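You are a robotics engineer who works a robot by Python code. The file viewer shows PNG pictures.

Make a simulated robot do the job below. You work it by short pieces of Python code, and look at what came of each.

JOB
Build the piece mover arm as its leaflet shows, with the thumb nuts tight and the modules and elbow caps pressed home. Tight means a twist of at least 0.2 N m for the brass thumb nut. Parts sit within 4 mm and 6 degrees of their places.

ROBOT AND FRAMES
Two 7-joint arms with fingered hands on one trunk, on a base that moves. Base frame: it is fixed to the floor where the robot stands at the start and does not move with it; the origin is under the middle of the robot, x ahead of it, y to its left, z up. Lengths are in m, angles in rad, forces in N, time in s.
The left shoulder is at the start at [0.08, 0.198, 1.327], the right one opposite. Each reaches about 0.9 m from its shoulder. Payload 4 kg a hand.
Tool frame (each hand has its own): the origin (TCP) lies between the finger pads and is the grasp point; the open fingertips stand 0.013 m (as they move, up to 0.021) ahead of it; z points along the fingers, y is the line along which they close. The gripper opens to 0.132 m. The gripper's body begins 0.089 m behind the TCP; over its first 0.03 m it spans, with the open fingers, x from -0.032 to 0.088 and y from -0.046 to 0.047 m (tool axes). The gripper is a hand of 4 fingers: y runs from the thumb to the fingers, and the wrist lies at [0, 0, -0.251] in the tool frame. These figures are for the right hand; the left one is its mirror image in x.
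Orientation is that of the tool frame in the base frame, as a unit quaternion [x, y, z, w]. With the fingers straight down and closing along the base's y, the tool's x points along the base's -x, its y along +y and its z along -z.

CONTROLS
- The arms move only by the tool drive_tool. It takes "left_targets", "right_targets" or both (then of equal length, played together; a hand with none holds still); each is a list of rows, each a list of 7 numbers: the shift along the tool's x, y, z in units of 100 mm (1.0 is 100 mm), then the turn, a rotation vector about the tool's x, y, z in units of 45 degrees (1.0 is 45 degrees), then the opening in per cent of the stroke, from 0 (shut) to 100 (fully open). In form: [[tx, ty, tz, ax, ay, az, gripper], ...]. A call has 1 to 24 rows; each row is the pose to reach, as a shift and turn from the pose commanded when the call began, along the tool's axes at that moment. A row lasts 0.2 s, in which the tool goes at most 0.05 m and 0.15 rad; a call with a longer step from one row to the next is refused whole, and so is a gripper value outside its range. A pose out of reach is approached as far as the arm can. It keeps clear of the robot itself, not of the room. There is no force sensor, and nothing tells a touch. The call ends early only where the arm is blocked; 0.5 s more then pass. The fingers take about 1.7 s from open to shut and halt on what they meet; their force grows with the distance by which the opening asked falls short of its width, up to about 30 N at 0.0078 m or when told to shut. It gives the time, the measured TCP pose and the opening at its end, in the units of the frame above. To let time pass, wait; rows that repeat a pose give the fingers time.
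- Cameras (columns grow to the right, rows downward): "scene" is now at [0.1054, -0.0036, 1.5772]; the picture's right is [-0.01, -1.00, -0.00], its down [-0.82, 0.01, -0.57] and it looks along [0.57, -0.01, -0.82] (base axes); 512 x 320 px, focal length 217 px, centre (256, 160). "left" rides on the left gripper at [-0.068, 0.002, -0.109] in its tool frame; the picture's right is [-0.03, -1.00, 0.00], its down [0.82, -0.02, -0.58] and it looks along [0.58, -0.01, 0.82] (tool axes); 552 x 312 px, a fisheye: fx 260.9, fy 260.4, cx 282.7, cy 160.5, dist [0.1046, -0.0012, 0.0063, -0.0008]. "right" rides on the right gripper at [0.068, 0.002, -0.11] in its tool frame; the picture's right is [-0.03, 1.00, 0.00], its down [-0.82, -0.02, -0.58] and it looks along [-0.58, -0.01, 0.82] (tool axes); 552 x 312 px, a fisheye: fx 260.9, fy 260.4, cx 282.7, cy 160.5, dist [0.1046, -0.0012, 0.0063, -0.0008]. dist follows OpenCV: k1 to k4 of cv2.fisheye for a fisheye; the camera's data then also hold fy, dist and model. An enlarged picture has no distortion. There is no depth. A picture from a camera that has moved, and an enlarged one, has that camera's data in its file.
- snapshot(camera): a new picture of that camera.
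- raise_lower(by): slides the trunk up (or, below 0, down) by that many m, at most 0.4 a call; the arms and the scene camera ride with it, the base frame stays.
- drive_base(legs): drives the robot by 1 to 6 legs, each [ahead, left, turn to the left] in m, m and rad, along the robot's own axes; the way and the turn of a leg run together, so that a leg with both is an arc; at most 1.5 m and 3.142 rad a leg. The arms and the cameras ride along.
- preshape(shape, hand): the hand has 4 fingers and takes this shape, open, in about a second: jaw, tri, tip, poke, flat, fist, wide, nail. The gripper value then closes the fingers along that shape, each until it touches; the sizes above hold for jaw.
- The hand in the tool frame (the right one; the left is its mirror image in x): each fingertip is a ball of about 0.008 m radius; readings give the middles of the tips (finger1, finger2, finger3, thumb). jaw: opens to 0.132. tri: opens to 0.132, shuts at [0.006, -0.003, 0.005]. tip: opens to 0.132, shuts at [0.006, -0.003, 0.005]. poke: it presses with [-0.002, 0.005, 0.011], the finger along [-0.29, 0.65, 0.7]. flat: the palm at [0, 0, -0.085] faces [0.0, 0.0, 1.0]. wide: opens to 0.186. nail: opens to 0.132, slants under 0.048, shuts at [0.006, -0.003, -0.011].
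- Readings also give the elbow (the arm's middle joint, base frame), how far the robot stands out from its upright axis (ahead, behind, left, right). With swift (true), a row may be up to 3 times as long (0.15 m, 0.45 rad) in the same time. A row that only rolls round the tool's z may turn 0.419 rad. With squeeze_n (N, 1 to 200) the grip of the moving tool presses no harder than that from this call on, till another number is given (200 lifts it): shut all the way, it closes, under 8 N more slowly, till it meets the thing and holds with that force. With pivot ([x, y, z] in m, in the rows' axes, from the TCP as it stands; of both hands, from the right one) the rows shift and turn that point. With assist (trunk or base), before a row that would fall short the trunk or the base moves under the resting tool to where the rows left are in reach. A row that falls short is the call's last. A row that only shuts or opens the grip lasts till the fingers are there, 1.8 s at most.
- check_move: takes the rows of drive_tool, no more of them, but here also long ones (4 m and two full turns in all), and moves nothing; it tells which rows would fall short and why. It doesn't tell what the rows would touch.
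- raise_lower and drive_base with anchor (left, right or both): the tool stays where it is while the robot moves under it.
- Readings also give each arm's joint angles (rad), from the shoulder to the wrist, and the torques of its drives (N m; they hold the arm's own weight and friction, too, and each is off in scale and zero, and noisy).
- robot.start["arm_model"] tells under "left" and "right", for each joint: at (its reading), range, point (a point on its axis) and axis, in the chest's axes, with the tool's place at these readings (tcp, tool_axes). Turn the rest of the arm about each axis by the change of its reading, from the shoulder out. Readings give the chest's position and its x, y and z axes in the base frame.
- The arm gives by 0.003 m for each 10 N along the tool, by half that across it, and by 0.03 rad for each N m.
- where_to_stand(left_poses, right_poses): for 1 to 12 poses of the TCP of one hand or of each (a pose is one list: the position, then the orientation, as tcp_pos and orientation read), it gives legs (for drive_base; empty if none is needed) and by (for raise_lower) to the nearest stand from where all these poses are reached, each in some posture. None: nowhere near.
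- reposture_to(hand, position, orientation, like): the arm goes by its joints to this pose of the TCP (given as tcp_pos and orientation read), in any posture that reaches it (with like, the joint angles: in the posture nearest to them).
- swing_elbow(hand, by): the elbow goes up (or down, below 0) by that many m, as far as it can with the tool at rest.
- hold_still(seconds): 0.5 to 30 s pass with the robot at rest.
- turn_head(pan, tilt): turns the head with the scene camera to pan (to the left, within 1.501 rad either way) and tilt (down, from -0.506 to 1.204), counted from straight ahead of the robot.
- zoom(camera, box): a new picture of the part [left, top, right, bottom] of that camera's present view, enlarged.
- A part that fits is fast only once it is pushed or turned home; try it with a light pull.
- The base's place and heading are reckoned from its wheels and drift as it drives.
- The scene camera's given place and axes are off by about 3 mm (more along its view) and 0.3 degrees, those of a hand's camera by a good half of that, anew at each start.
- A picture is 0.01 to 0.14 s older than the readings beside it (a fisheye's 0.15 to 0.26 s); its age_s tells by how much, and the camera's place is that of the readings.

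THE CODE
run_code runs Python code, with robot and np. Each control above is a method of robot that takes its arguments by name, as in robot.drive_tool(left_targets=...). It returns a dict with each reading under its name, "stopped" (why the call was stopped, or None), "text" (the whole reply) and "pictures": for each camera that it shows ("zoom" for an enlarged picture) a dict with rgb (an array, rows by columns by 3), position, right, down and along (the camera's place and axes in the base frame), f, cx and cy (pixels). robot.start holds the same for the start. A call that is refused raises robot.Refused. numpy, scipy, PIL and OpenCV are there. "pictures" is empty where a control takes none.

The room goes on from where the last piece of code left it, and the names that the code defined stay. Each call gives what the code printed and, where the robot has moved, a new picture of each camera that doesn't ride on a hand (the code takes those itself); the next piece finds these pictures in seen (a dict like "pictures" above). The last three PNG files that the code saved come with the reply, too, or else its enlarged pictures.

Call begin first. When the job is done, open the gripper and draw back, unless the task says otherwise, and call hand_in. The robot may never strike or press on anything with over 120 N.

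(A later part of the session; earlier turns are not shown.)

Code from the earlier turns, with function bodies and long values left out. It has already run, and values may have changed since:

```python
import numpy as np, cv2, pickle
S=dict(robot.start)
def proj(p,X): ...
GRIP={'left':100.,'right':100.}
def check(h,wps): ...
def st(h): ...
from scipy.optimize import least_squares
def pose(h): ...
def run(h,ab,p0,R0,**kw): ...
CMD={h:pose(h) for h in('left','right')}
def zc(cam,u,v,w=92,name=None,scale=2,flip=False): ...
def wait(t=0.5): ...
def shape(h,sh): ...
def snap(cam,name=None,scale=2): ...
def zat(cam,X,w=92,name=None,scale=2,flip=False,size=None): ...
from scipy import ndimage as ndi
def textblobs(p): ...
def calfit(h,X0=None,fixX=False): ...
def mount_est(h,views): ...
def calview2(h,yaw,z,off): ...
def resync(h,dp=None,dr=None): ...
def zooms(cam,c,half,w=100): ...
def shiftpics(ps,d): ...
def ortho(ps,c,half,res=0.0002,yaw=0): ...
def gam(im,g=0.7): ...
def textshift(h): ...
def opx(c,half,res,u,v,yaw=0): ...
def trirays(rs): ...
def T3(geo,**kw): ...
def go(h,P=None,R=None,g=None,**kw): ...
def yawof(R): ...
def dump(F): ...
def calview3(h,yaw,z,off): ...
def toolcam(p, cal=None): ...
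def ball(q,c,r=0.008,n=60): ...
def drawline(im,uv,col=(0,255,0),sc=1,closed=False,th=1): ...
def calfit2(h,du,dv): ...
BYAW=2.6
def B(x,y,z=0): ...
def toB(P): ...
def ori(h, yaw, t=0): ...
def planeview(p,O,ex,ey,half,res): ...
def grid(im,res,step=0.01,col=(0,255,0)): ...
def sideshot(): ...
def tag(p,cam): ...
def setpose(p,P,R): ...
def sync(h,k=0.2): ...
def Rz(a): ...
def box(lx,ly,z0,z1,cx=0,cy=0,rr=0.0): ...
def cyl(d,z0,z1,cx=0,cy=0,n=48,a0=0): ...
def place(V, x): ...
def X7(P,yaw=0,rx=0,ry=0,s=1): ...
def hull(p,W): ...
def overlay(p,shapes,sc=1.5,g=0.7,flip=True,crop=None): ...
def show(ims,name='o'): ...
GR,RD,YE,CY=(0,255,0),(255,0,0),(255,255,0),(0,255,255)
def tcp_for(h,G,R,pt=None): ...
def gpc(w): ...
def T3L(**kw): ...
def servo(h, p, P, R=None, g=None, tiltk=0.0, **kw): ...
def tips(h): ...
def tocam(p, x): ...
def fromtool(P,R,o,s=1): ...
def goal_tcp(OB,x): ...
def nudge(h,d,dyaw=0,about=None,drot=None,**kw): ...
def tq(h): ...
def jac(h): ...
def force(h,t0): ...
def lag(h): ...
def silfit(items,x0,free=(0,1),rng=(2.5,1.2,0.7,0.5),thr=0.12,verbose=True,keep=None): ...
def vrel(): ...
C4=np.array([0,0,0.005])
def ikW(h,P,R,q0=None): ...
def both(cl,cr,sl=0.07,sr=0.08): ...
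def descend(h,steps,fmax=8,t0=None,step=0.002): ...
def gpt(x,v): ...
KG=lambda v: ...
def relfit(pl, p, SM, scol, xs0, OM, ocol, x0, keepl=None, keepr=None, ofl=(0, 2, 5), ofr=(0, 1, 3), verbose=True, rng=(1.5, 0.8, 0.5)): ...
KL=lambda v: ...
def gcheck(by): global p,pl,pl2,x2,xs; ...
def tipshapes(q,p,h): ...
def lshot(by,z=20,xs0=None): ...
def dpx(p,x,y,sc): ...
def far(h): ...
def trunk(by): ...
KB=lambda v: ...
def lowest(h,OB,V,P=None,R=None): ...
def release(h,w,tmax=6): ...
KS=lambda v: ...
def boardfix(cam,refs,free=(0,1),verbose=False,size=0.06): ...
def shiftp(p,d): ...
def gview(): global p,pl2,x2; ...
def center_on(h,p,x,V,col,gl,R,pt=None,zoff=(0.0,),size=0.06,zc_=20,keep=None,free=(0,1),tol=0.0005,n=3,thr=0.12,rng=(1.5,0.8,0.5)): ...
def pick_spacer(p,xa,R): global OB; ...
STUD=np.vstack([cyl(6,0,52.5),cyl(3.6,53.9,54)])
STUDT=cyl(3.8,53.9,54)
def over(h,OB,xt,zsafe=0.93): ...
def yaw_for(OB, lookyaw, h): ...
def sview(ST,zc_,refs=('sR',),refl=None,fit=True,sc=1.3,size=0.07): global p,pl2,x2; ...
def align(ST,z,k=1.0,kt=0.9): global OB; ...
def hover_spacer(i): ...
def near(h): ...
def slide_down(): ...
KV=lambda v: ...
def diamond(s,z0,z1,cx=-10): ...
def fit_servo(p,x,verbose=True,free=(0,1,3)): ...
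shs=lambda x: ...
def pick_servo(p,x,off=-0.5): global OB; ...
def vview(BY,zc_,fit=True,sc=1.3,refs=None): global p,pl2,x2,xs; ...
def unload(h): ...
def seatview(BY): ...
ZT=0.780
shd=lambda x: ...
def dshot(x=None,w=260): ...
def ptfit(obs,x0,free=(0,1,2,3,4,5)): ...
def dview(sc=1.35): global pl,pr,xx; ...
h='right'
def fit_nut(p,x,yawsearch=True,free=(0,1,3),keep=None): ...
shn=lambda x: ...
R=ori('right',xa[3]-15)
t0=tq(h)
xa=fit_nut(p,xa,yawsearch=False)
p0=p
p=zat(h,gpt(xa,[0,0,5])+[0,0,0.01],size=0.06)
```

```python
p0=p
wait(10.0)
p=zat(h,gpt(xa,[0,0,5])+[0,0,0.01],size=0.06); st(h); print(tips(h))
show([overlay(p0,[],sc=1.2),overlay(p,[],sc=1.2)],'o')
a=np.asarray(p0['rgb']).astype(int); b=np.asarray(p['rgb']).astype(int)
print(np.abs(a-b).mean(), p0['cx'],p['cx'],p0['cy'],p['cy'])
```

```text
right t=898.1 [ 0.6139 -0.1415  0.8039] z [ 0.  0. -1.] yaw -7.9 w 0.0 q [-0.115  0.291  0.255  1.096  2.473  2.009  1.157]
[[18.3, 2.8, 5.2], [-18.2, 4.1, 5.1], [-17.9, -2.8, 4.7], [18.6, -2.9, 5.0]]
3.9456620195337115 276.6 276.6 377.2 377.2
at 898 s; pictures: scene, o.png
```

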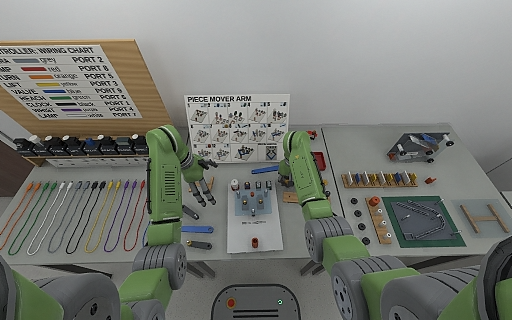

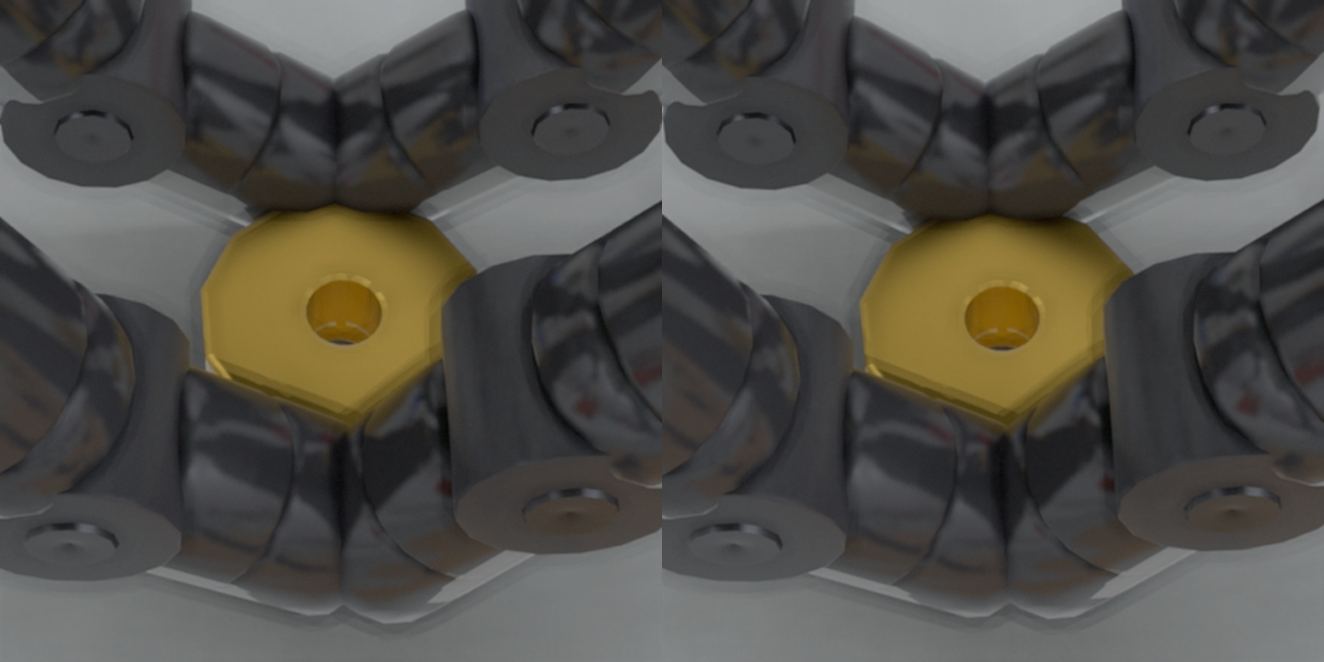

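```python
def holepx(p):
    im=np.asarray(p['rgb']).astype(np.float32); r,g,b=im[...,0],im[...,1],im[...,2]
    m=((r-b)/(r+g+b+1)>0.42)&(r>50); l,n=ndi.label(ndi.binary_opening(m,iterations=2))
    if n==0: return None
    k=1+np.argmax(ndi.sum(m,l,range(1,n+1))); yy,xx=np.nonzero(l==k); return round(xx.mean(),1),round(yy.mean(),1),len(xx)
nudge(h,[0,0,-0.005],step=0.003); wait(0.5)
ims=[]
Xc=lambda: pose(h)[0]+pose(h)[1].apply([0,0,0.0096])
for i in range(4):
    p=zat(h,Xc(),size=0.06); print('t %.1f'%S['time'],holepx(p),p['cx'],p['cy'],tips(h))
    if i in(0,3): ims.append(overlay(p,[],sc=1.2))
    if i<3: wait(5.0)
show(ims,'o')
```

```text
t 899.5 (np.float64(274.8), np.float64(305.2), 2510) 284.0 395.3 [[18.8, 2.9, 5.7], [-18.2, 4.2, 4.3], [-17.9, -2.8, 4.7], [19.3, -4.6, 5.0]]
t 904.5 (np.float64(278.8), np.float64(305.5), 2531) 286.6 400.9 [[17.4, 4.2, 5.0], [-18.0, 4.4, 5.1], [-17.9, -2.8, 4.7], [18.7, -2.7, 5.0]]
t 909.5 (np.float64(280.7), np.float64(302.1), 2196) 289.0 397.8 [[18.4, 4.7, 5.5], [-18.0, 5.2, 4.8], [-17.9, -2.8, 4.7], [18.7, -4.3, 4.8]]
t 914.5 (np.float64(280.7), np.float64(302.9), 2117) 289.0 397.8 [[18.5, 4.2, 5.1], [-18.0, 5.2, 4.8], [-17.9, -2.8, 4.7], [18.7, -4.3, 4.8]]
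at 915 s; pictures: scene, o.png
```

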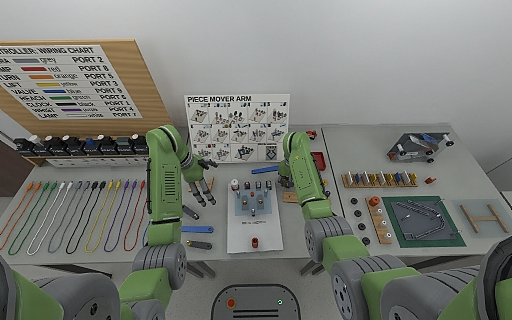

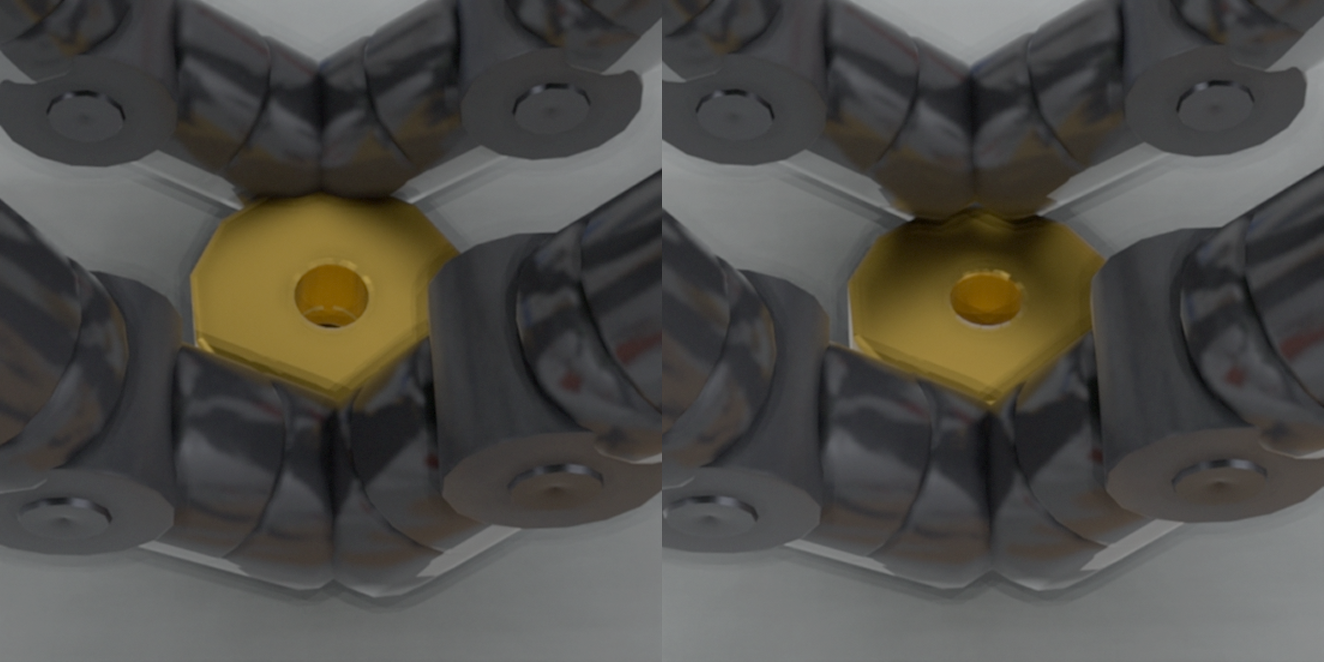

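```python
nudge(h,[0,0,-0.003],step=0.002); wait(0.5)
go(h,g=gpc(0.022),squeeze_n=8); wait(1.5); print(tips(h))
p=zat(h,gpt(xa,[0,0,5]),size=0.06); xa=fit_nut(p,xa)
im1=overlay(p,shn(xa),sc=1.0)
nudge(h,[0,0,0.035],step=0.01); wait(0.5)
shape(h,'nail'); go(h,g=gpc(0.036)); wait(1.5); st(h); print(tips(h))
q=snap('right'); 
p=zat(h,pose(h)[0]+[0,0,0.0],size=0.11)
show([im1,overlay(p,[],sc=1.3)],'o')
```

```text
[[18.1, 20.0, 4.9], [-17.9, 18.7, 5.0], [-18.6, -19.8, 6.0], [17.9, -19.1, 5.3]]
fit [ 613.1 -139.4  780. ] ang [8.5 0.  0. ] s 1.000 d [0.1 0.2 0. ] n 74/106 med 0.14
right t=925.3 [ 0.6128 -0.1408  0.831 ] z [ 0.  0. -1.] yaw -7.9 w 0.0364 q [-0.117  0.262  0.319  1.14   2.405  2.128  1.091]
[[18.3, 24.9, -10.7], [-18.3, 25.9, -11.1], [-18.2, -25.7, -11.0], [18.2, -26.7, -11.1]]
at 925 s; pictures: scene, o.png
```

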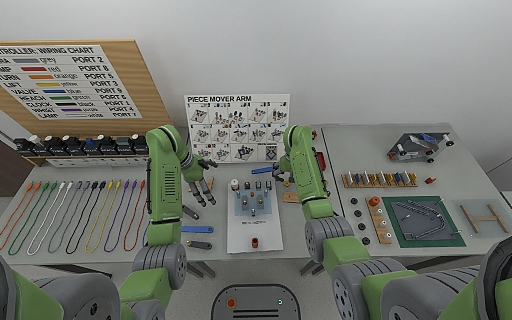

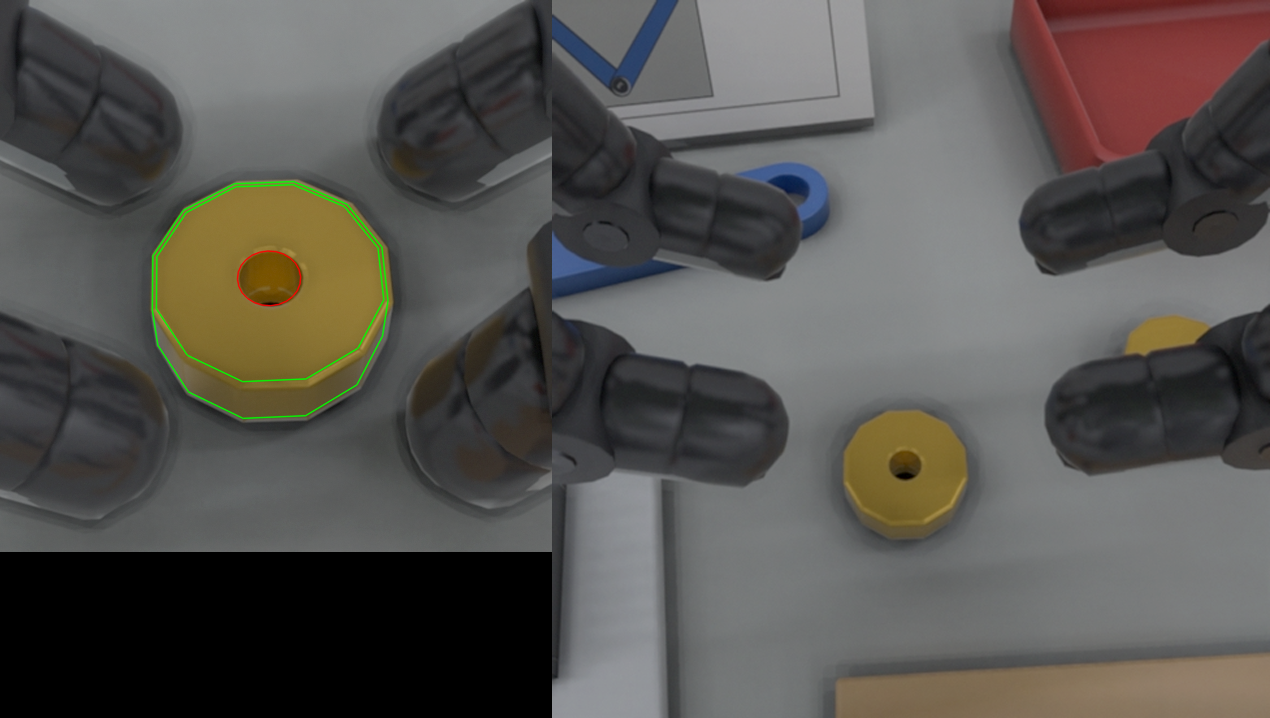

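```python
NPT=np.array([0.0182,0,-0.011])
p=zat(h,gpt(xa,[0,0,5]),size=0.06); xa=fit_nut(p,xa)
R=ori('right',xa[3]-15)
go(h,g=gpc(0.032))
servo(h,p,tcp_for(h,gpt(xa,[0,0,9.5])+[0,0,0.02],R,NPT),R,step=0.008); wait(0.8)
p=zat(h,gpt(xa,[0,0,5]),size=0.06); xa=fit_nut(p,xa,yawsearch=False); t0=tq(h)
servo(h,p,tcp_for(h,gpt(xa,[0,0,9.5])+[0,0,0.004],R,NPT),R,step=0.005); wait(0.8)
p=zat(h,gpt(xa,[0,0,5]),size=0.06); xa=fit_nut(p,xa,yawsearch=False); print(force(h,t0).round(1))
st(h); print(tips(h)); print((tocam(p,xa)[0]*1000).round(1))
show([overlay(p,[],sc=1.2),overlay(p,shn(xa),sc=1.2)],'o'); snap('right','r',2)
```

```text
fit [ 613.  -139.8  780. ] ang [16.7  0.   0. ] s 1.000 d [ 1.1 -0.1  0. ] n 66/106 med 0.18
fit [ 613.1 -139.1  780. ] ang [14.4  0.   0. ] s 1.000 d [ 1.1 -0.1  0. ] n 72/107 med 0.16
fit [ 613.2 -139.7  780. ] ang [12.6  0.   0. ] s 1.000 d [ 0.3 -0.1  0. ] n 62/107 med 0.21
[-0.  -0.  -0.3]
right t=930.3 [ 0.6301 -0.1389  0.7813] z [-0.0018  0.0022 -1.    ] yaw 1.7 w 0.0309 q [-0.113  0.401  0.176  0.962  2.552  1.864  1.061]
[[18.4, 23.8, -11.3], [-18.4, 23.2, -10.8], [-17.9, -23.9, -11.6], [18.4, -24.1, -10.0]]
[17.5 -0.4  2. ]
at 930 s; pictures: scene, o.png, r.png
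```

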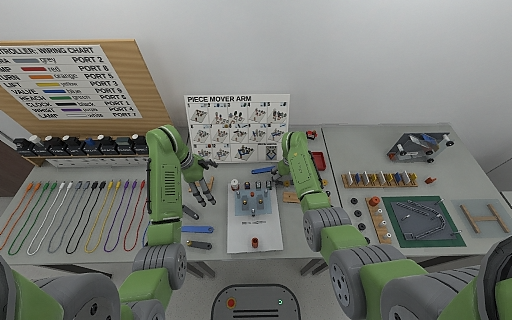

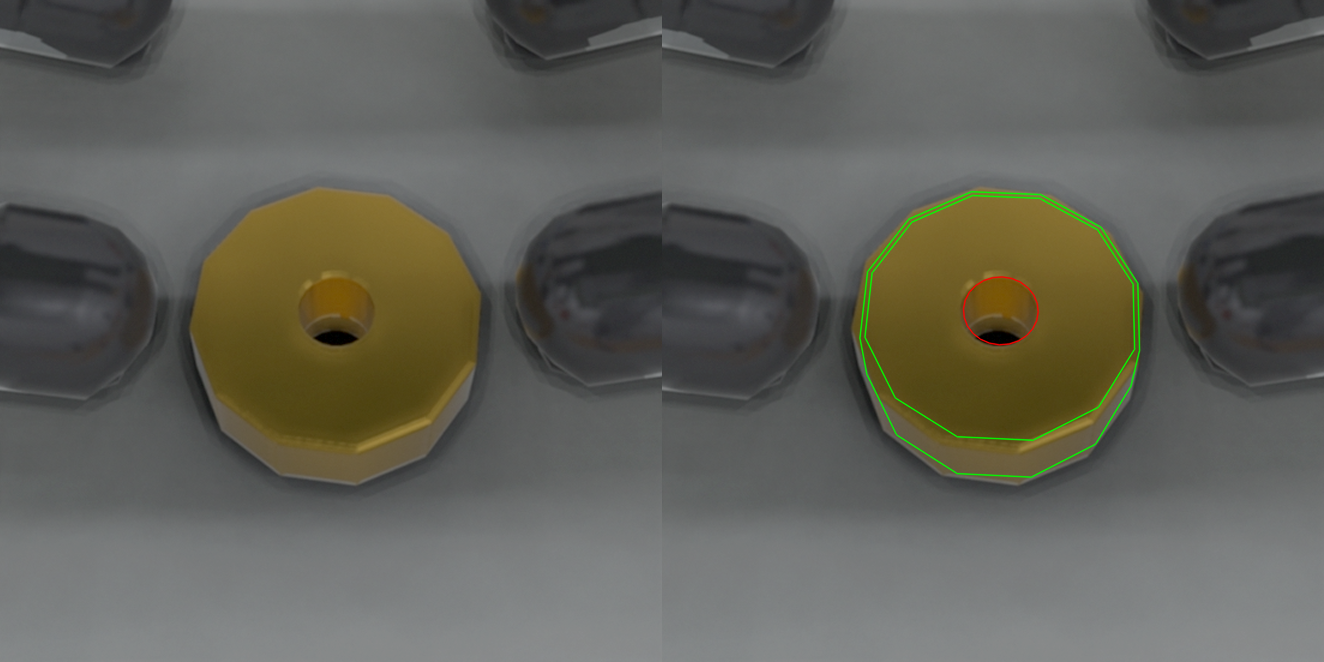

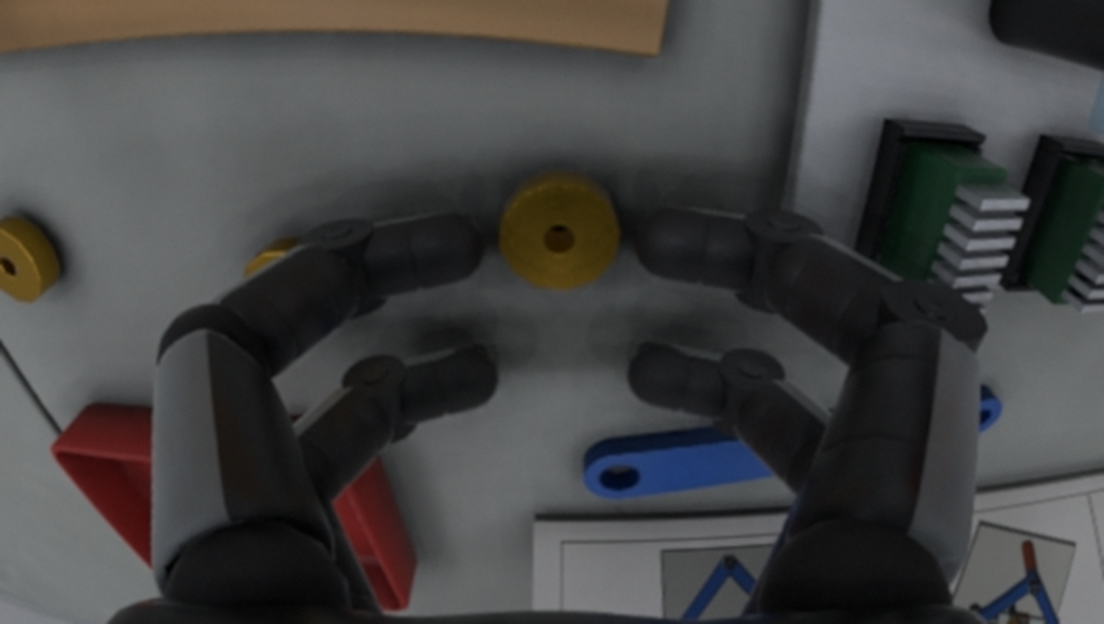

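```python
topv={0:(318,187),11:(390,197),10:(448,233),9:(481,293),1:(250,211),2:(203,262),3:(190,328),6:(362,452),7:(433,420)}
botv={6:(357,485),5:(280,474),7:(424,455),4:(221,434)}
def f(a):
    x=X7([a[0]/1000,a[1]/1000,ZT],a[2]); r=[]
    for d,z in((topv,a[4]),(botv,0.3)):
        for k,uv in d.items():
            X=gpt(x,[a[3]/2*np.cos(np.radians(30*k)),a[3]/2*np.sin(np.radians(30*k)),z]); r+=list(proj(p,X)-np.array(dpx(p,*uv,1.2)[1:]))
    return np.array(r)
s=least_squares(f,[613,-139.7,8,26,8],loss='soft_l1'); print(s.x.round(2),np.abs(s.fun).max())
```

```text
[ 612.92 -139.54    8.03   26.57    8.48] 2.853340369737907
at 930 s; pictures: none, as the robot has not moved
```

```python
NUT=cyl(26.5,0,8.4,n=12); NUTT=cyl(25.6,8.9,8.91,n=12); NUTH=cyl(6.8,8.9,8.91,n=24)
xa=X7([0.61292,-0.13954,ZT],8.0)
xa=fit_nut(p,xa)
R=ori('right',8.0-15)
servo(h,p,tcp_for(h,gpt(xa,[0,0,9.5])+[0,0,0.002],R,NPT),R,step=0.004,astep=0.05); wait(0.6)
p=zat(h,gpt(xa,[0,0,5]),size=0.06); xa=fit_nut(p,xa,yawsearch=False); print((tocam(p,xa)[0]*1000).round(1), force(h,t0).round(1))
t0=tq(h)
descend(h,[-0.001]*6,fmax=2.0,t0=t0)
p=zat(h,gpt(xa,[0,0,5]),size=0.06); xa=fit_nut(p,xa,yawsearch=False); st(h); print(tips(h)); print((tocam(p,xa)[0]*1000).round(1))
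show([overlay(p,[],sc=1.2),overlay(p,shn(xa),sc=1.2)],'o')
```

```text
fit [ 613.1 -139.6  780. ] ang [8.4 0.  0. ] s 1.000 d [ 1. -0.  0.] n 91/108 med 0.11
fit [ 612.5 -139.9  780. ] ang [8.8 0.  0. ] s 1.000 d [ 1.  -0.1  0. ] n 89/109 med 0.14
[18.5  0.6  0.7] [ 0.4  0.1 -0.9]
z -8.7 lag [-0.4  0.4 -1. ] F [-0.3 -0.1  0.5]
z -9.2 lag [-0.9 -0.2 -0.5] F [-0.3 -0.1  0.5]
z -10.1 lag [-0.5  1.2 -0.4] F [-0.2 -0.1  0.3]
z -10.8 lag [ 0.   0.4 -0.1] F [-0.4 -0.2  0.3]
z -11.1 lag [0.1 0.6 0.6] F [-0.2  0.  -1.1]
z -11.8 lag [ 0.6 -0.7  0.9] F [ 1.   0.8 -4. ]
fit [ 612.7 -139.3  780. ] ang [8.2 0.  0. ] s 1.000 d [ 0.2 -0.   0. ] n 62/109 med 0.08
right t=937.7 [ 0.632  -0.1424  0.7762] z [ 0.002  -0.0003 -1.    ] yaw -6.9 w 0.032 q [-0.108  0.417  0.154  0.949  2.562  1.836  1.222]
[[18.4, 24.7, -10.8], [-18.4, 23.2, -10.8], [-17.9, -23.9, -11.6], [18.2, -23.3, -11.0]]
[19.5  0.1 -3.6]
at 938 s; pictures: scene, o.png
```

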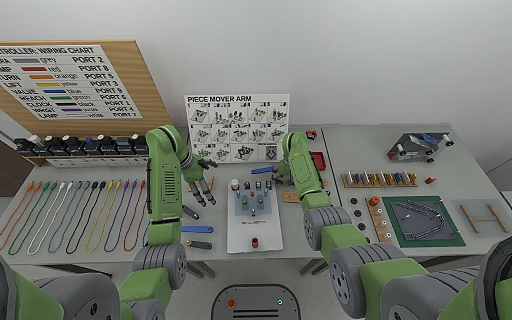

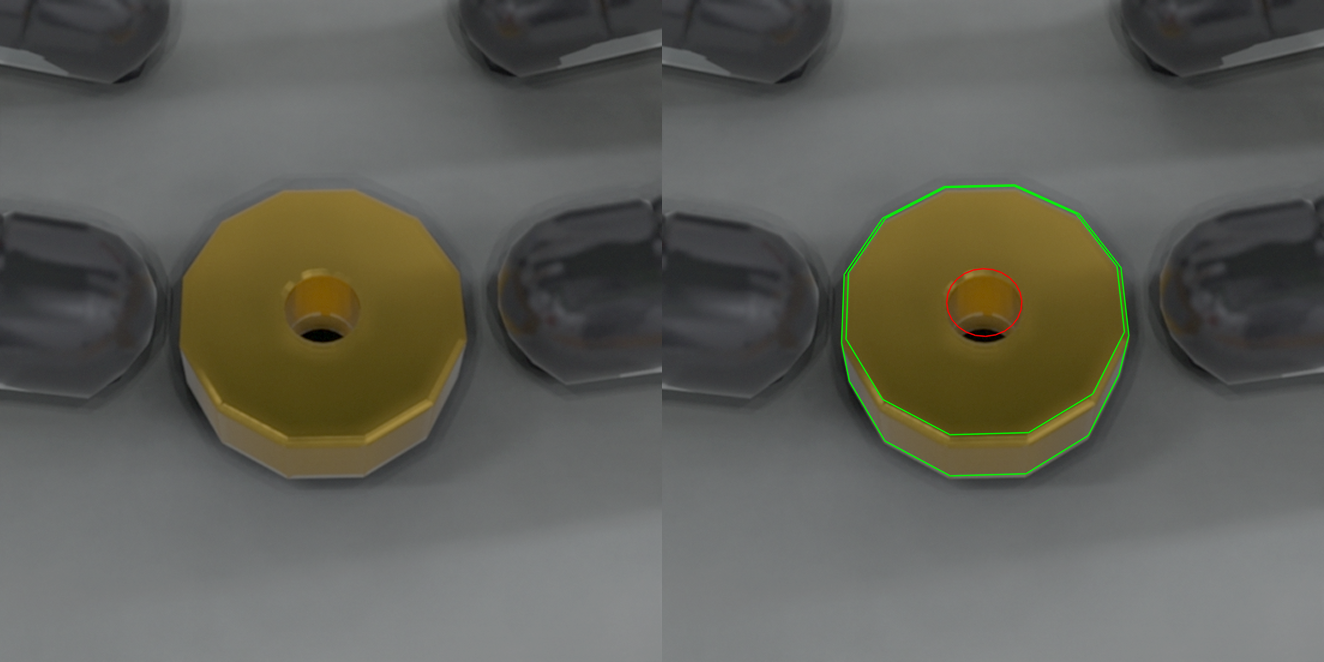

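```python
nudge(h,[-0.0011,0.0001,0.001],step=0.002); wait(0.6)
go(h,g=0,squeeze_n=12); wait(1.5); print(tips(h),force(h,t0).round(1))
p0=zat(h,gpt(xa,[0,0,5]),size=0.06); xa=fit_nut(p0,xa,yawsearch=False); print((tocam(p0,xa)[0]*1000).round(1))
nudge(h,[0,0,0.005],step=0.002); wait(0.5)
BX=None
def zfix(h,pt,size=0.06):
    q=snap(h); u,v=proj(q,q['P']+q['R'].apply(pt)); w=max(92,size/np.linalg.norm(q['P']+q['R'].apply(pt)-q['position'])*q['f'])
    return zc(h,round(u),round(v),round(w),None,2,False)
ims=[overlay(p0,[],sc=1.0)]
for i in range(4):
    p=zfix(h,[0.0182,0,-0.009]); print('t %.1f'%S['time'],holepx(p),p['cx'],p['cy'],tips(h))
    if i in(0,3): ims.append(overlay(p,[],sc=1.0))
    if i<3: wait(6.0)
show(ims,'o')
```

```text
[[18.6, 17.7, -11.9], [-17.5, 6.5, -12.0], [-18.1, -5.8, -12.3], [18.2, -16.4, -11.6]] [-0.1  0.8 -2.1]
fit [ 612.2 -138.7  780. ] ang [7.3 0.  0. ] s 1.000 d [ 0.1 -0.   0. ] n 67/109 med 0.11
[18.2  0.3 -3.9]
t 942.8 (np.float64(284.4), np.float64(208.6), 2568) 286.8 428.1 [[17.4, 17.7, -11.1], [-17.5, 6.5, -12.0], [-18.1, -5.8, -12.3], [18.2, -16.4, -11.6]]
t 948.8 (np.float64(278.8), np.float64(291.3), 2420) 286.8 428.1 [[17.4, 17.7, -11.1], [-17.5, 6.5, -12.0], [-18.1, -5.8, -12.3], [18.2, -16.4, -11.6]]
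t 954.8 (np.float64(280.7), np.float64(291.5), 2411) 286.8 428.1 [[17.4, 17.7, -11.1], [-17.5, 6.5, -12.0], [-18.1, -5.8, -12.3], [18.2, -16.4, -11.6]]
t 960.8 (np.float64(280.8), np.float64(291.5), 2414) 286.8 428.1 [[17.4, 17.7, -11.1], [-17.5, 6.5, -12.0], [-18.1, -5.8, -12.3], [18.2, -16.4, -11.6]]
at 961 s; pictures: scene, o.png
```

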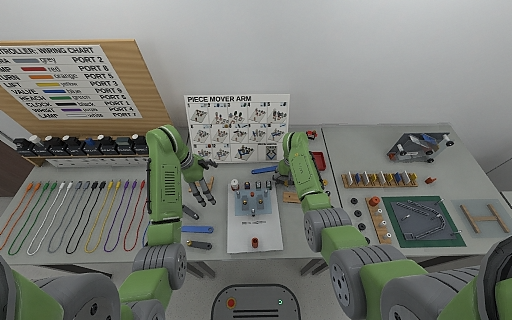

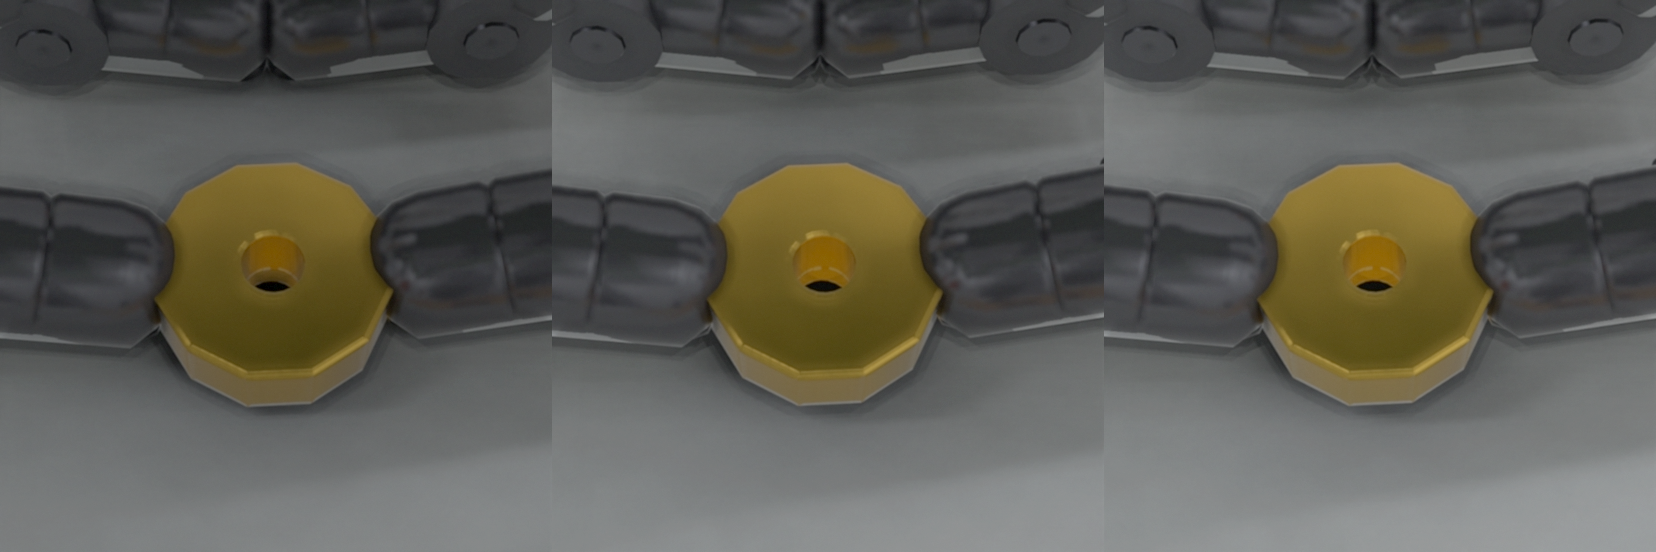

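```python
OB=tocam(p0,xa); print((OB[0]*1000).round(1))
ST={'R':(44,-55),'L':(44,55),'M':(-34,0)}
xt=X7(B(*ST['R'],54+35),yaw_for(OB,BYAW,h))
print(check(h,[goal_tcp(OB,xt)]))
over(h,OB,xt,zsafe=0.89)
go('left',[0.556,0.115,0.90],ori('left',-90+BYAW,20),step=0.02); wait(0.8); sync('left',0.4); st('left')
pl,pr=both(B(*ST['R'],70),B(*ST['R'],65),0.09,0.08)
xs=X7(B(*ST['R']),0)
def shst(x): return [(place(STUD,x),CY),(place(STUDT+[0,0,0],x),YE)]
xh=fromtool(pr['P'],pr['R'],OB)
show([overlay(pl,shst(xs)+shn(xh),sc=1.4),overlay(pr,shst(xs)+shn(xh),sc=1.4)],'o')
```

```text
[18.2  0.3 -3.9]
every row is in reach
right fingertips at the last pose, as now bent (base frame): [[0.736, 0.0, 0.886], [0.774, -0.003, 0.887], [0.777, -0.015, 0.887], [0.745, -0.034, 0.886]]
right t=966.5 [ 0.5732 -0.0458  0.8737] z [-0.0021 -0.0018 -1.    ] yaw 2.4 w 0.0092 q [-0.33   0.157  0.464  1.236  2.26   2.36   0.976]
left t=968.4 [0.5559 0.1177 0.8992] z [ 0.0096 -0.3402 -0.9403] yaw 92.5 w 0.1311 q [ 0.003  0.002  0.503  1.442  2.555  2.459 -0.784]
at 968 s; pictures: scene, o.png
```

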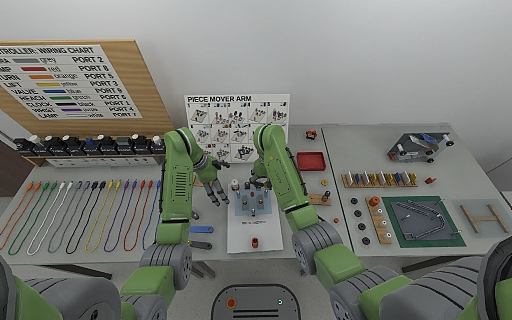

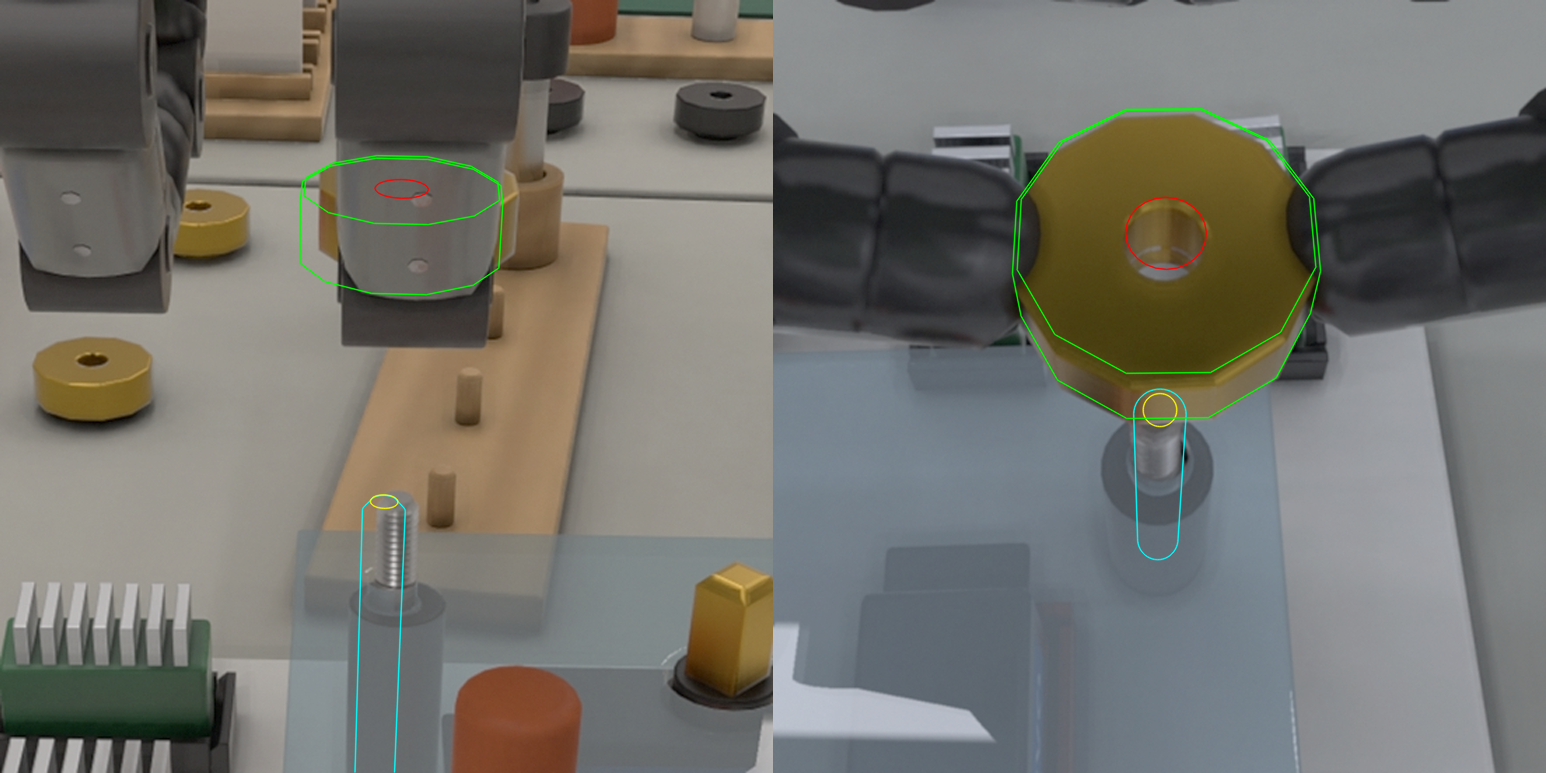

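```python
def look2(c,zl=55,zr=58,sl=0.07,sr=0.07,shapes=True,sc=1.4):
    global pl,pr,xh
    pl,pr=both(B(*c,zl),B(*c,zr),sl,sr); xh=fromtool(pr['P'],pr['R'],OB); xs=X7(B(*c),0)
    print('held',toB(xh[:3]).round(1),xh[3:6].round(1))
    sh=(shst(xs)+shn(xh)) if shapes else []
    show([overlay(shiftp(pl,LOFF),sh,sc=sc),overlay(pr,sh,sc=sc)],'o')
LOFF=np.array([0.002,0.0004,0])
xt[2]=B(0,0,57)[2]
P,R=goal_tcp(OB,xt); servo(h,pr,P,R,step=0.008); wait(0.8)
look2(ST['R'])
```

```text
held [ 45.2 -55.3  56.3] [17.2 -0.1 -0.1]
at 971 s; pictures: scene, o.png
```

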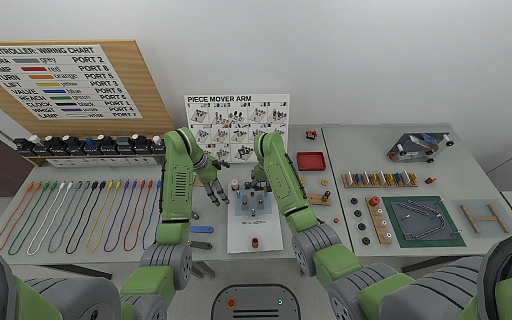

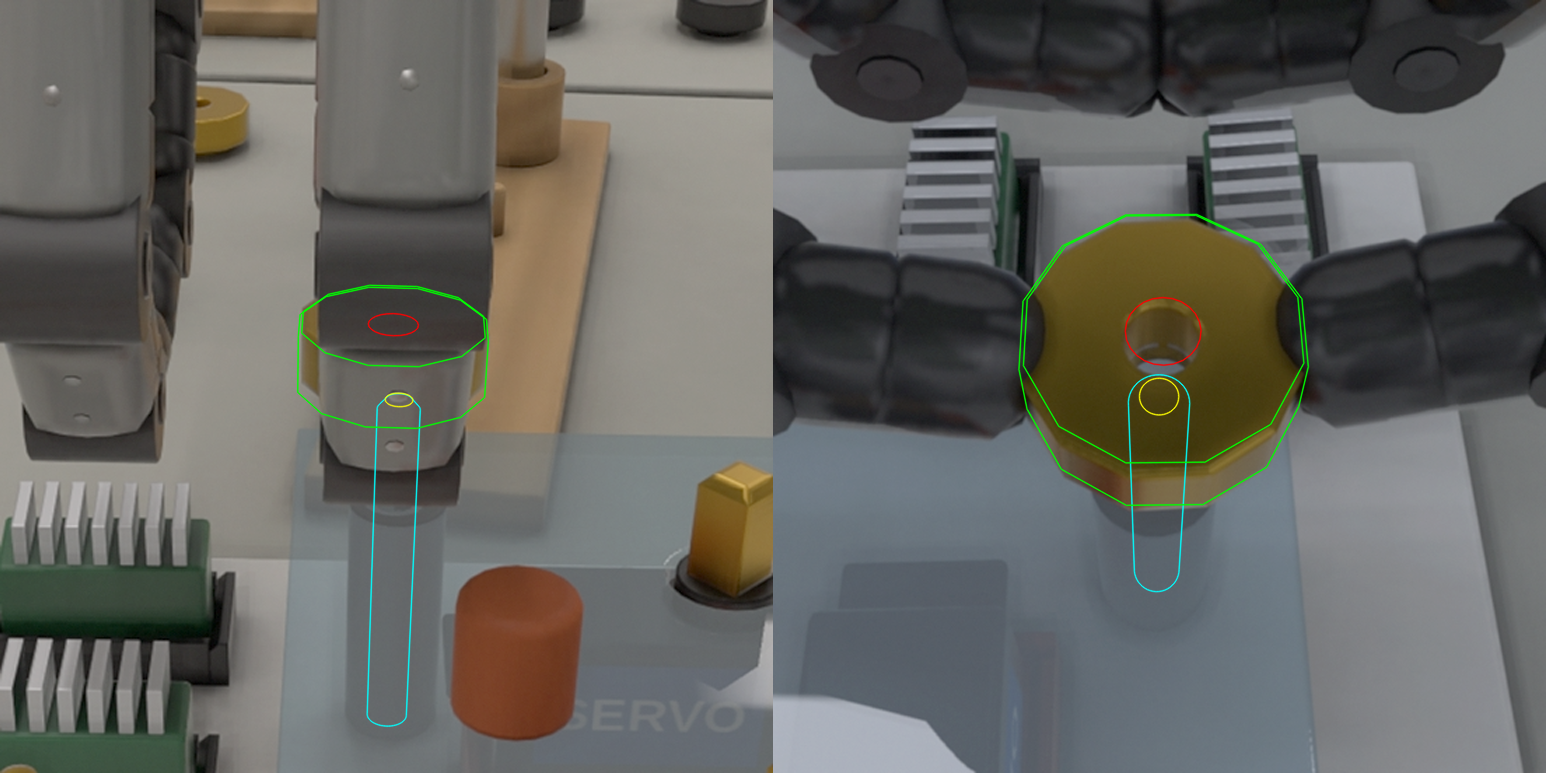

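```python
nudge(h,[-0.0007,0.0002,0],step=0.002); wait(0.6)
t0=tq(h)
descend(h,[-0.001]*3+[-0.0015]*6,fmax=3.0,t0=t0)
look2(ST['R'])
```

```text
z 51.1 lag [ 1.4 -0.9 -0.6] F [-0.3 -0.1  0.3]
z 50.3 lag [ 0.3 -1.4 -0.4] F [-0.5 -1.1  0.8]
z 49.2 lag [ 0.7 -1.2 -0.5] F [-0.4 -0.2  0.1]
z 47.4 lag [ 0.8 -1.6 -0.8] F [-0.2 -0.9  0.4]
z 46.4 lag [ 1.3 -0.7 -0.3] F [-0.3 -1.7  0.3]
z 45.7 lag [ 1.1 -1.   0.5] F [-0.6 -2.1  0.6]
z 43.9 lag [ 0.1 -0.6  0.2] F [-0.5 -3.   0.5]
z 42.8 lag [ 1.3 -0.4  0.6] F [-0.3 -0.8 -1. ]
z 42.4 lag [ 1.3 -0.4  1.7] F [-0.3 -1.6 -2.2]
held [ 44.3 -55.1  45.3] [17.1 -0.  -0.1]
at 980 s; pictures: scene, o.png
```

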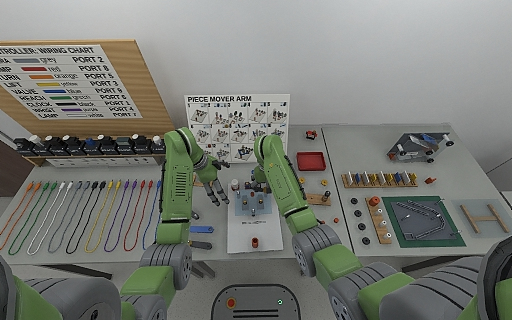

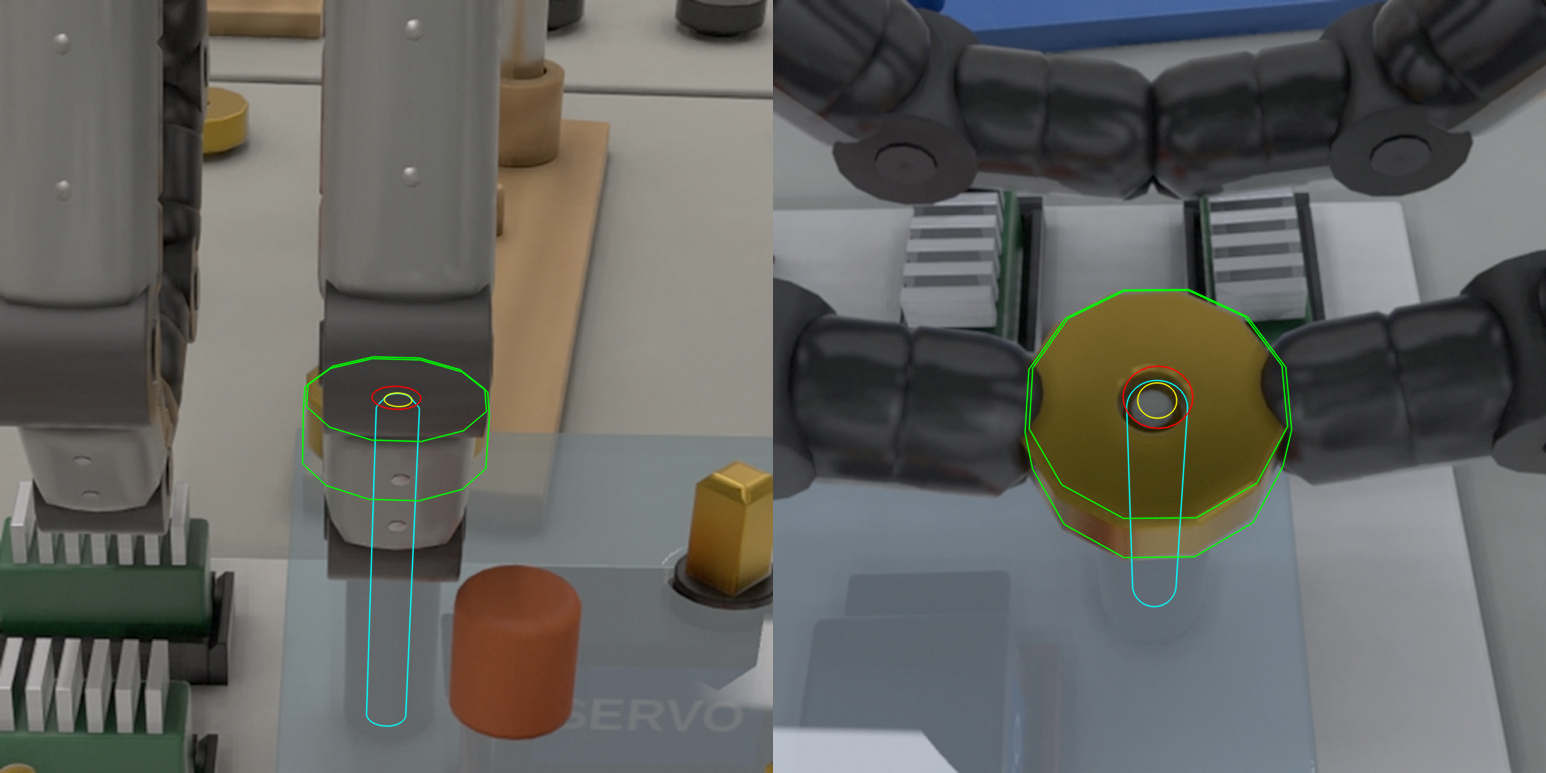

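```python
def turn(h,angs,pt,dzs=0.0,t0=None,astep=0.1,tmax=0.45,verbose=True):
    out=[]
    for a in angs:
        P,R=CMD[h]; c=P+R.apply(pt); n=max(1,int(np.ceil(abs(np.radians(a))/astep)))
        rows=[(c+Rz(a*i/n).apply(P-c)+[0,0,dzs*i/n*abs(a)/360],Rz(a*i/n)*R,GRIP[h]) for i in range(1,n+1)]
        r=run(h,rows,P,R); wait(0.5)
        Pm,Rm=pose(h); dy=np.degrees((Rm*CMD[h][1].inv()).as_rotvec()[2]); m=Rm.as_matrix()
        T7=(tq(h)-t0)[6]; out.append(T7)
        if verbose: print('yaw %.0f'%np.degrees(np.arctan2(-m[0,1],m[1,1])),'pt',toB(Pm+Rm.apply(pt)).round(1),'lag',lag(h).round(1),'dyaw %.1f'%dy,'F',force(h,t0).round(1),'T7 %.2f'%T7,'q7 %.2f'%S[h+'_joint angles'][6],'w %.1f'%(S[h+'_grip_width']*1000))
        if r.get('bad') or abs(T7)>tmax: break
    return out
nudge(h,[0,0,-0.0005],step=0.002)
turn(h,[-15]*6,OB[0],dzs=-0.002,t0=t0)
look2(ST['R'],48,50)
```

```text
yaw -12 pt [ 44.7 -55.   44.5] lag [ 1.  -0.4  0.4] dyaw 0.1 F [ 0.  -0.6 -3.6] T7 0.01 q7 1.34 w 9.7
yaw -27 pt [ 44.3 -55.9  46.1] lag [ 0.7 -1.3  2.2] dyaw 0.3 F [ 0.8 -0.6 -3.5] T7 0.05 q7 1.59 w 9.8
yaw -42 pt [ 43.2 -55.8  45.4] lag [-0.4 -1.2  1.6] dyaw 0.4 F [ 0.5  0.6 -3.8] T7 0.05 q7 1.84 w 9.9
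yaw -57 pt [ 45.  -56.5  44.6] lag [ 1.5 -1.9  0.7] dyaw 0.3 F [ 2.   0.7 -4.2] T7 0.08 q7 2.09 w 9.8
yaw -72 pt [ 44.9 -55.5  45.3] lag [ 1.4 -0.9  1.5] dyaw 0.5 F [ 0.8  0.1 -2.8] T7 0.04 q7 2.33 w 9.7
yaw -87 pt [ 43.6 -55.7  44.2] lag [-0.  -1.2  0.5] dyaw 0.2 F [ 1.6  0.6 -3.2] T7 0.10 q7 2.59 w 10.6
held [ 44.1 -55.5  44.2] [-72.8   0.3   0.1]
at 990 s; pictures: scene, o.png
```

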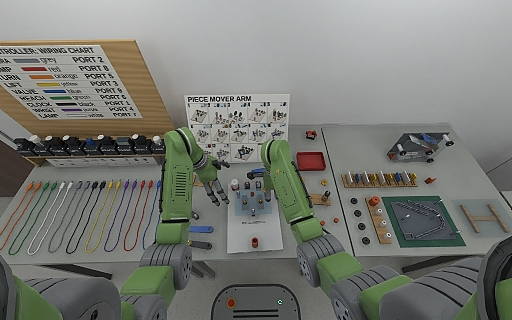

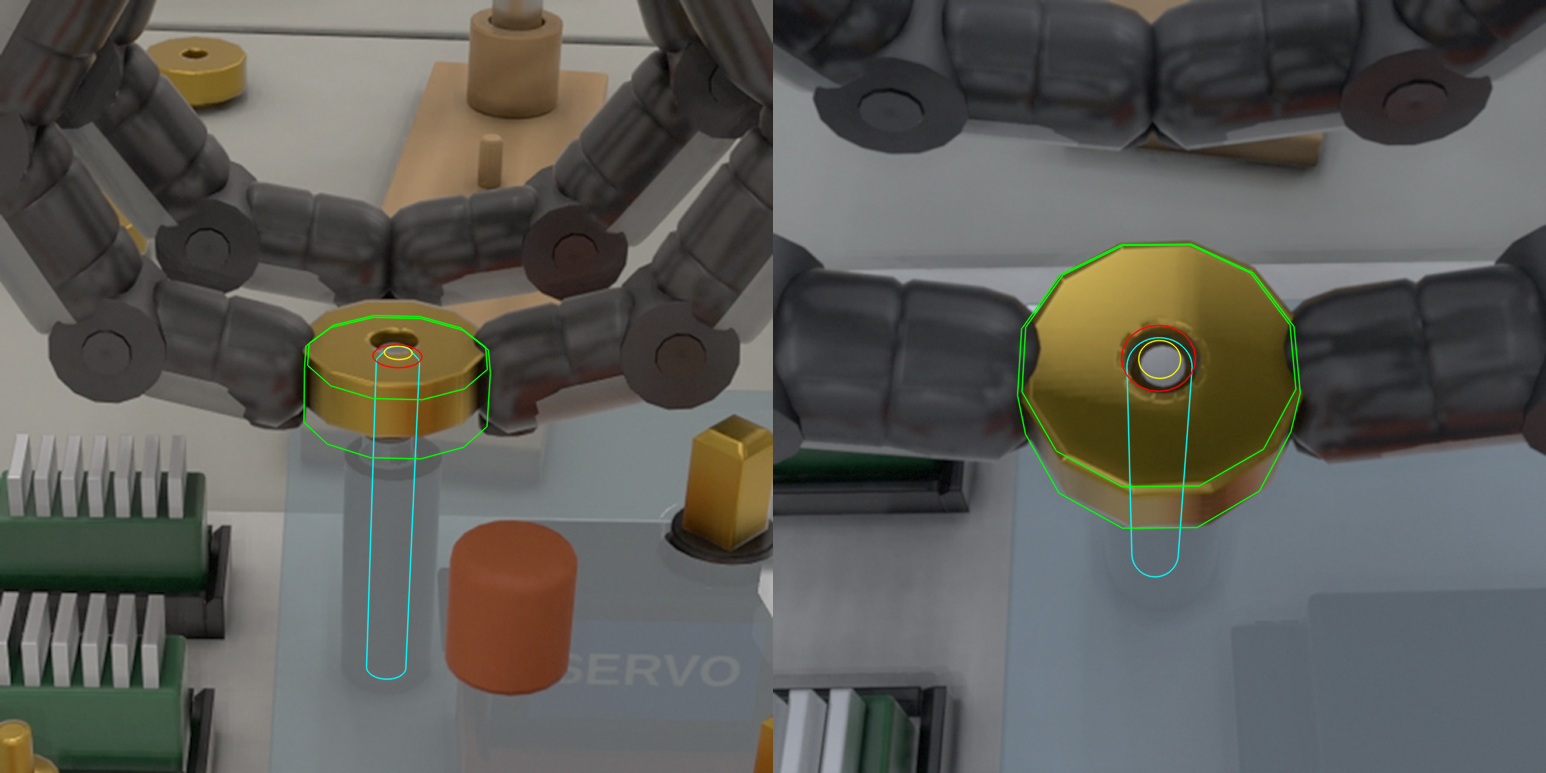

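```python
unload(h); release(h,0.034)
nudge(h,[0,0,0.045],step=0.01); wait(0.3)
pl=zat('left',B(*ST['R'],50),size=0.05)
pls=shiftp(pl,LOFF)
NUT=cyl(26.5,0,7.8,n=12); NUTT=cyl(25.6,8.2,8.21,n=12); NUTH=cyl(6.8,8.2,8.21,n=24)
xR=silfit([(pls,cyl(26.2,0,8),'gold')],X7(B(*ST['R'],47.3)),(0,2),thr=0.1); print(toB(xR[:3]))
show([overlay(pls,[],sc=1.4),overlay(pls,shst(X7(B(*ST['R'])))+shn(xR),sc=1.4)],'o')
```

```text
released after 0 [[18.1, 25.4, -11.2], [-17.9, 25.3, -11.3], [-18.3, -25.4, -11.5], [18.6, -25.0, -11.3]]
Traceback (most recent call last):
  File "code145", line 3, in <module>
    nudge(h,[0,0,0.045],step=0.01); wait(0.3)
                                    ~~~~^^^^^
  File "code18", line 2, in wait
    def wait(t=0.5): return upd(robot.hold_still(seconds=t))
                                ~~~~~~~~~~~~~~~~^^^^^^^^^^^
Refused: 0.3 is not a number from 0.5 to 30
at 994 s; pictures: scene
```

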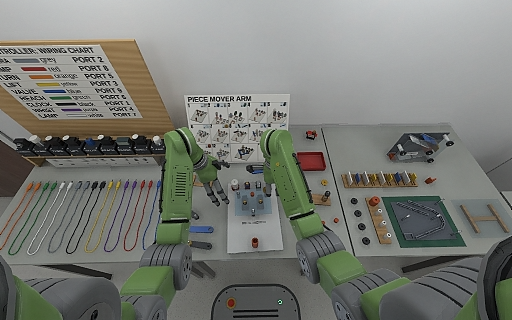

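```python
wait(0.5)
pl=zat('left',B(*ST['R'],50),size=0.05)
pls=shiftp(pl,LOFF)
NUT=cyl(26.5,0,7.8,n=12); NUTT=cyl(25.6,8.2,8.21,n=12); NUTH=cyl(6.8,8.2,8.21,n=24)
xR=silfit([(pls,cyl(26.2,0,8),'gold')],X7(B(*ST['R'],47.3)),(0,2),thr=0.1); print(toB(xR[:3]))
show([overlay(pls,[],sc=1.4),overlay(pls,shst(X7(B(*ST['R'])))+shn(xR),sc=1.4)],'o')
```

```text
fit [557.6 -46.2 835.1] ang [0. 0. 0.] s 1.000 d [ 0.9  0.  -0.2] n 36/94 med 0.13
[ 44.9025 -55.041   47.127 ]
at 994 s; pictures: scene, o.png
```

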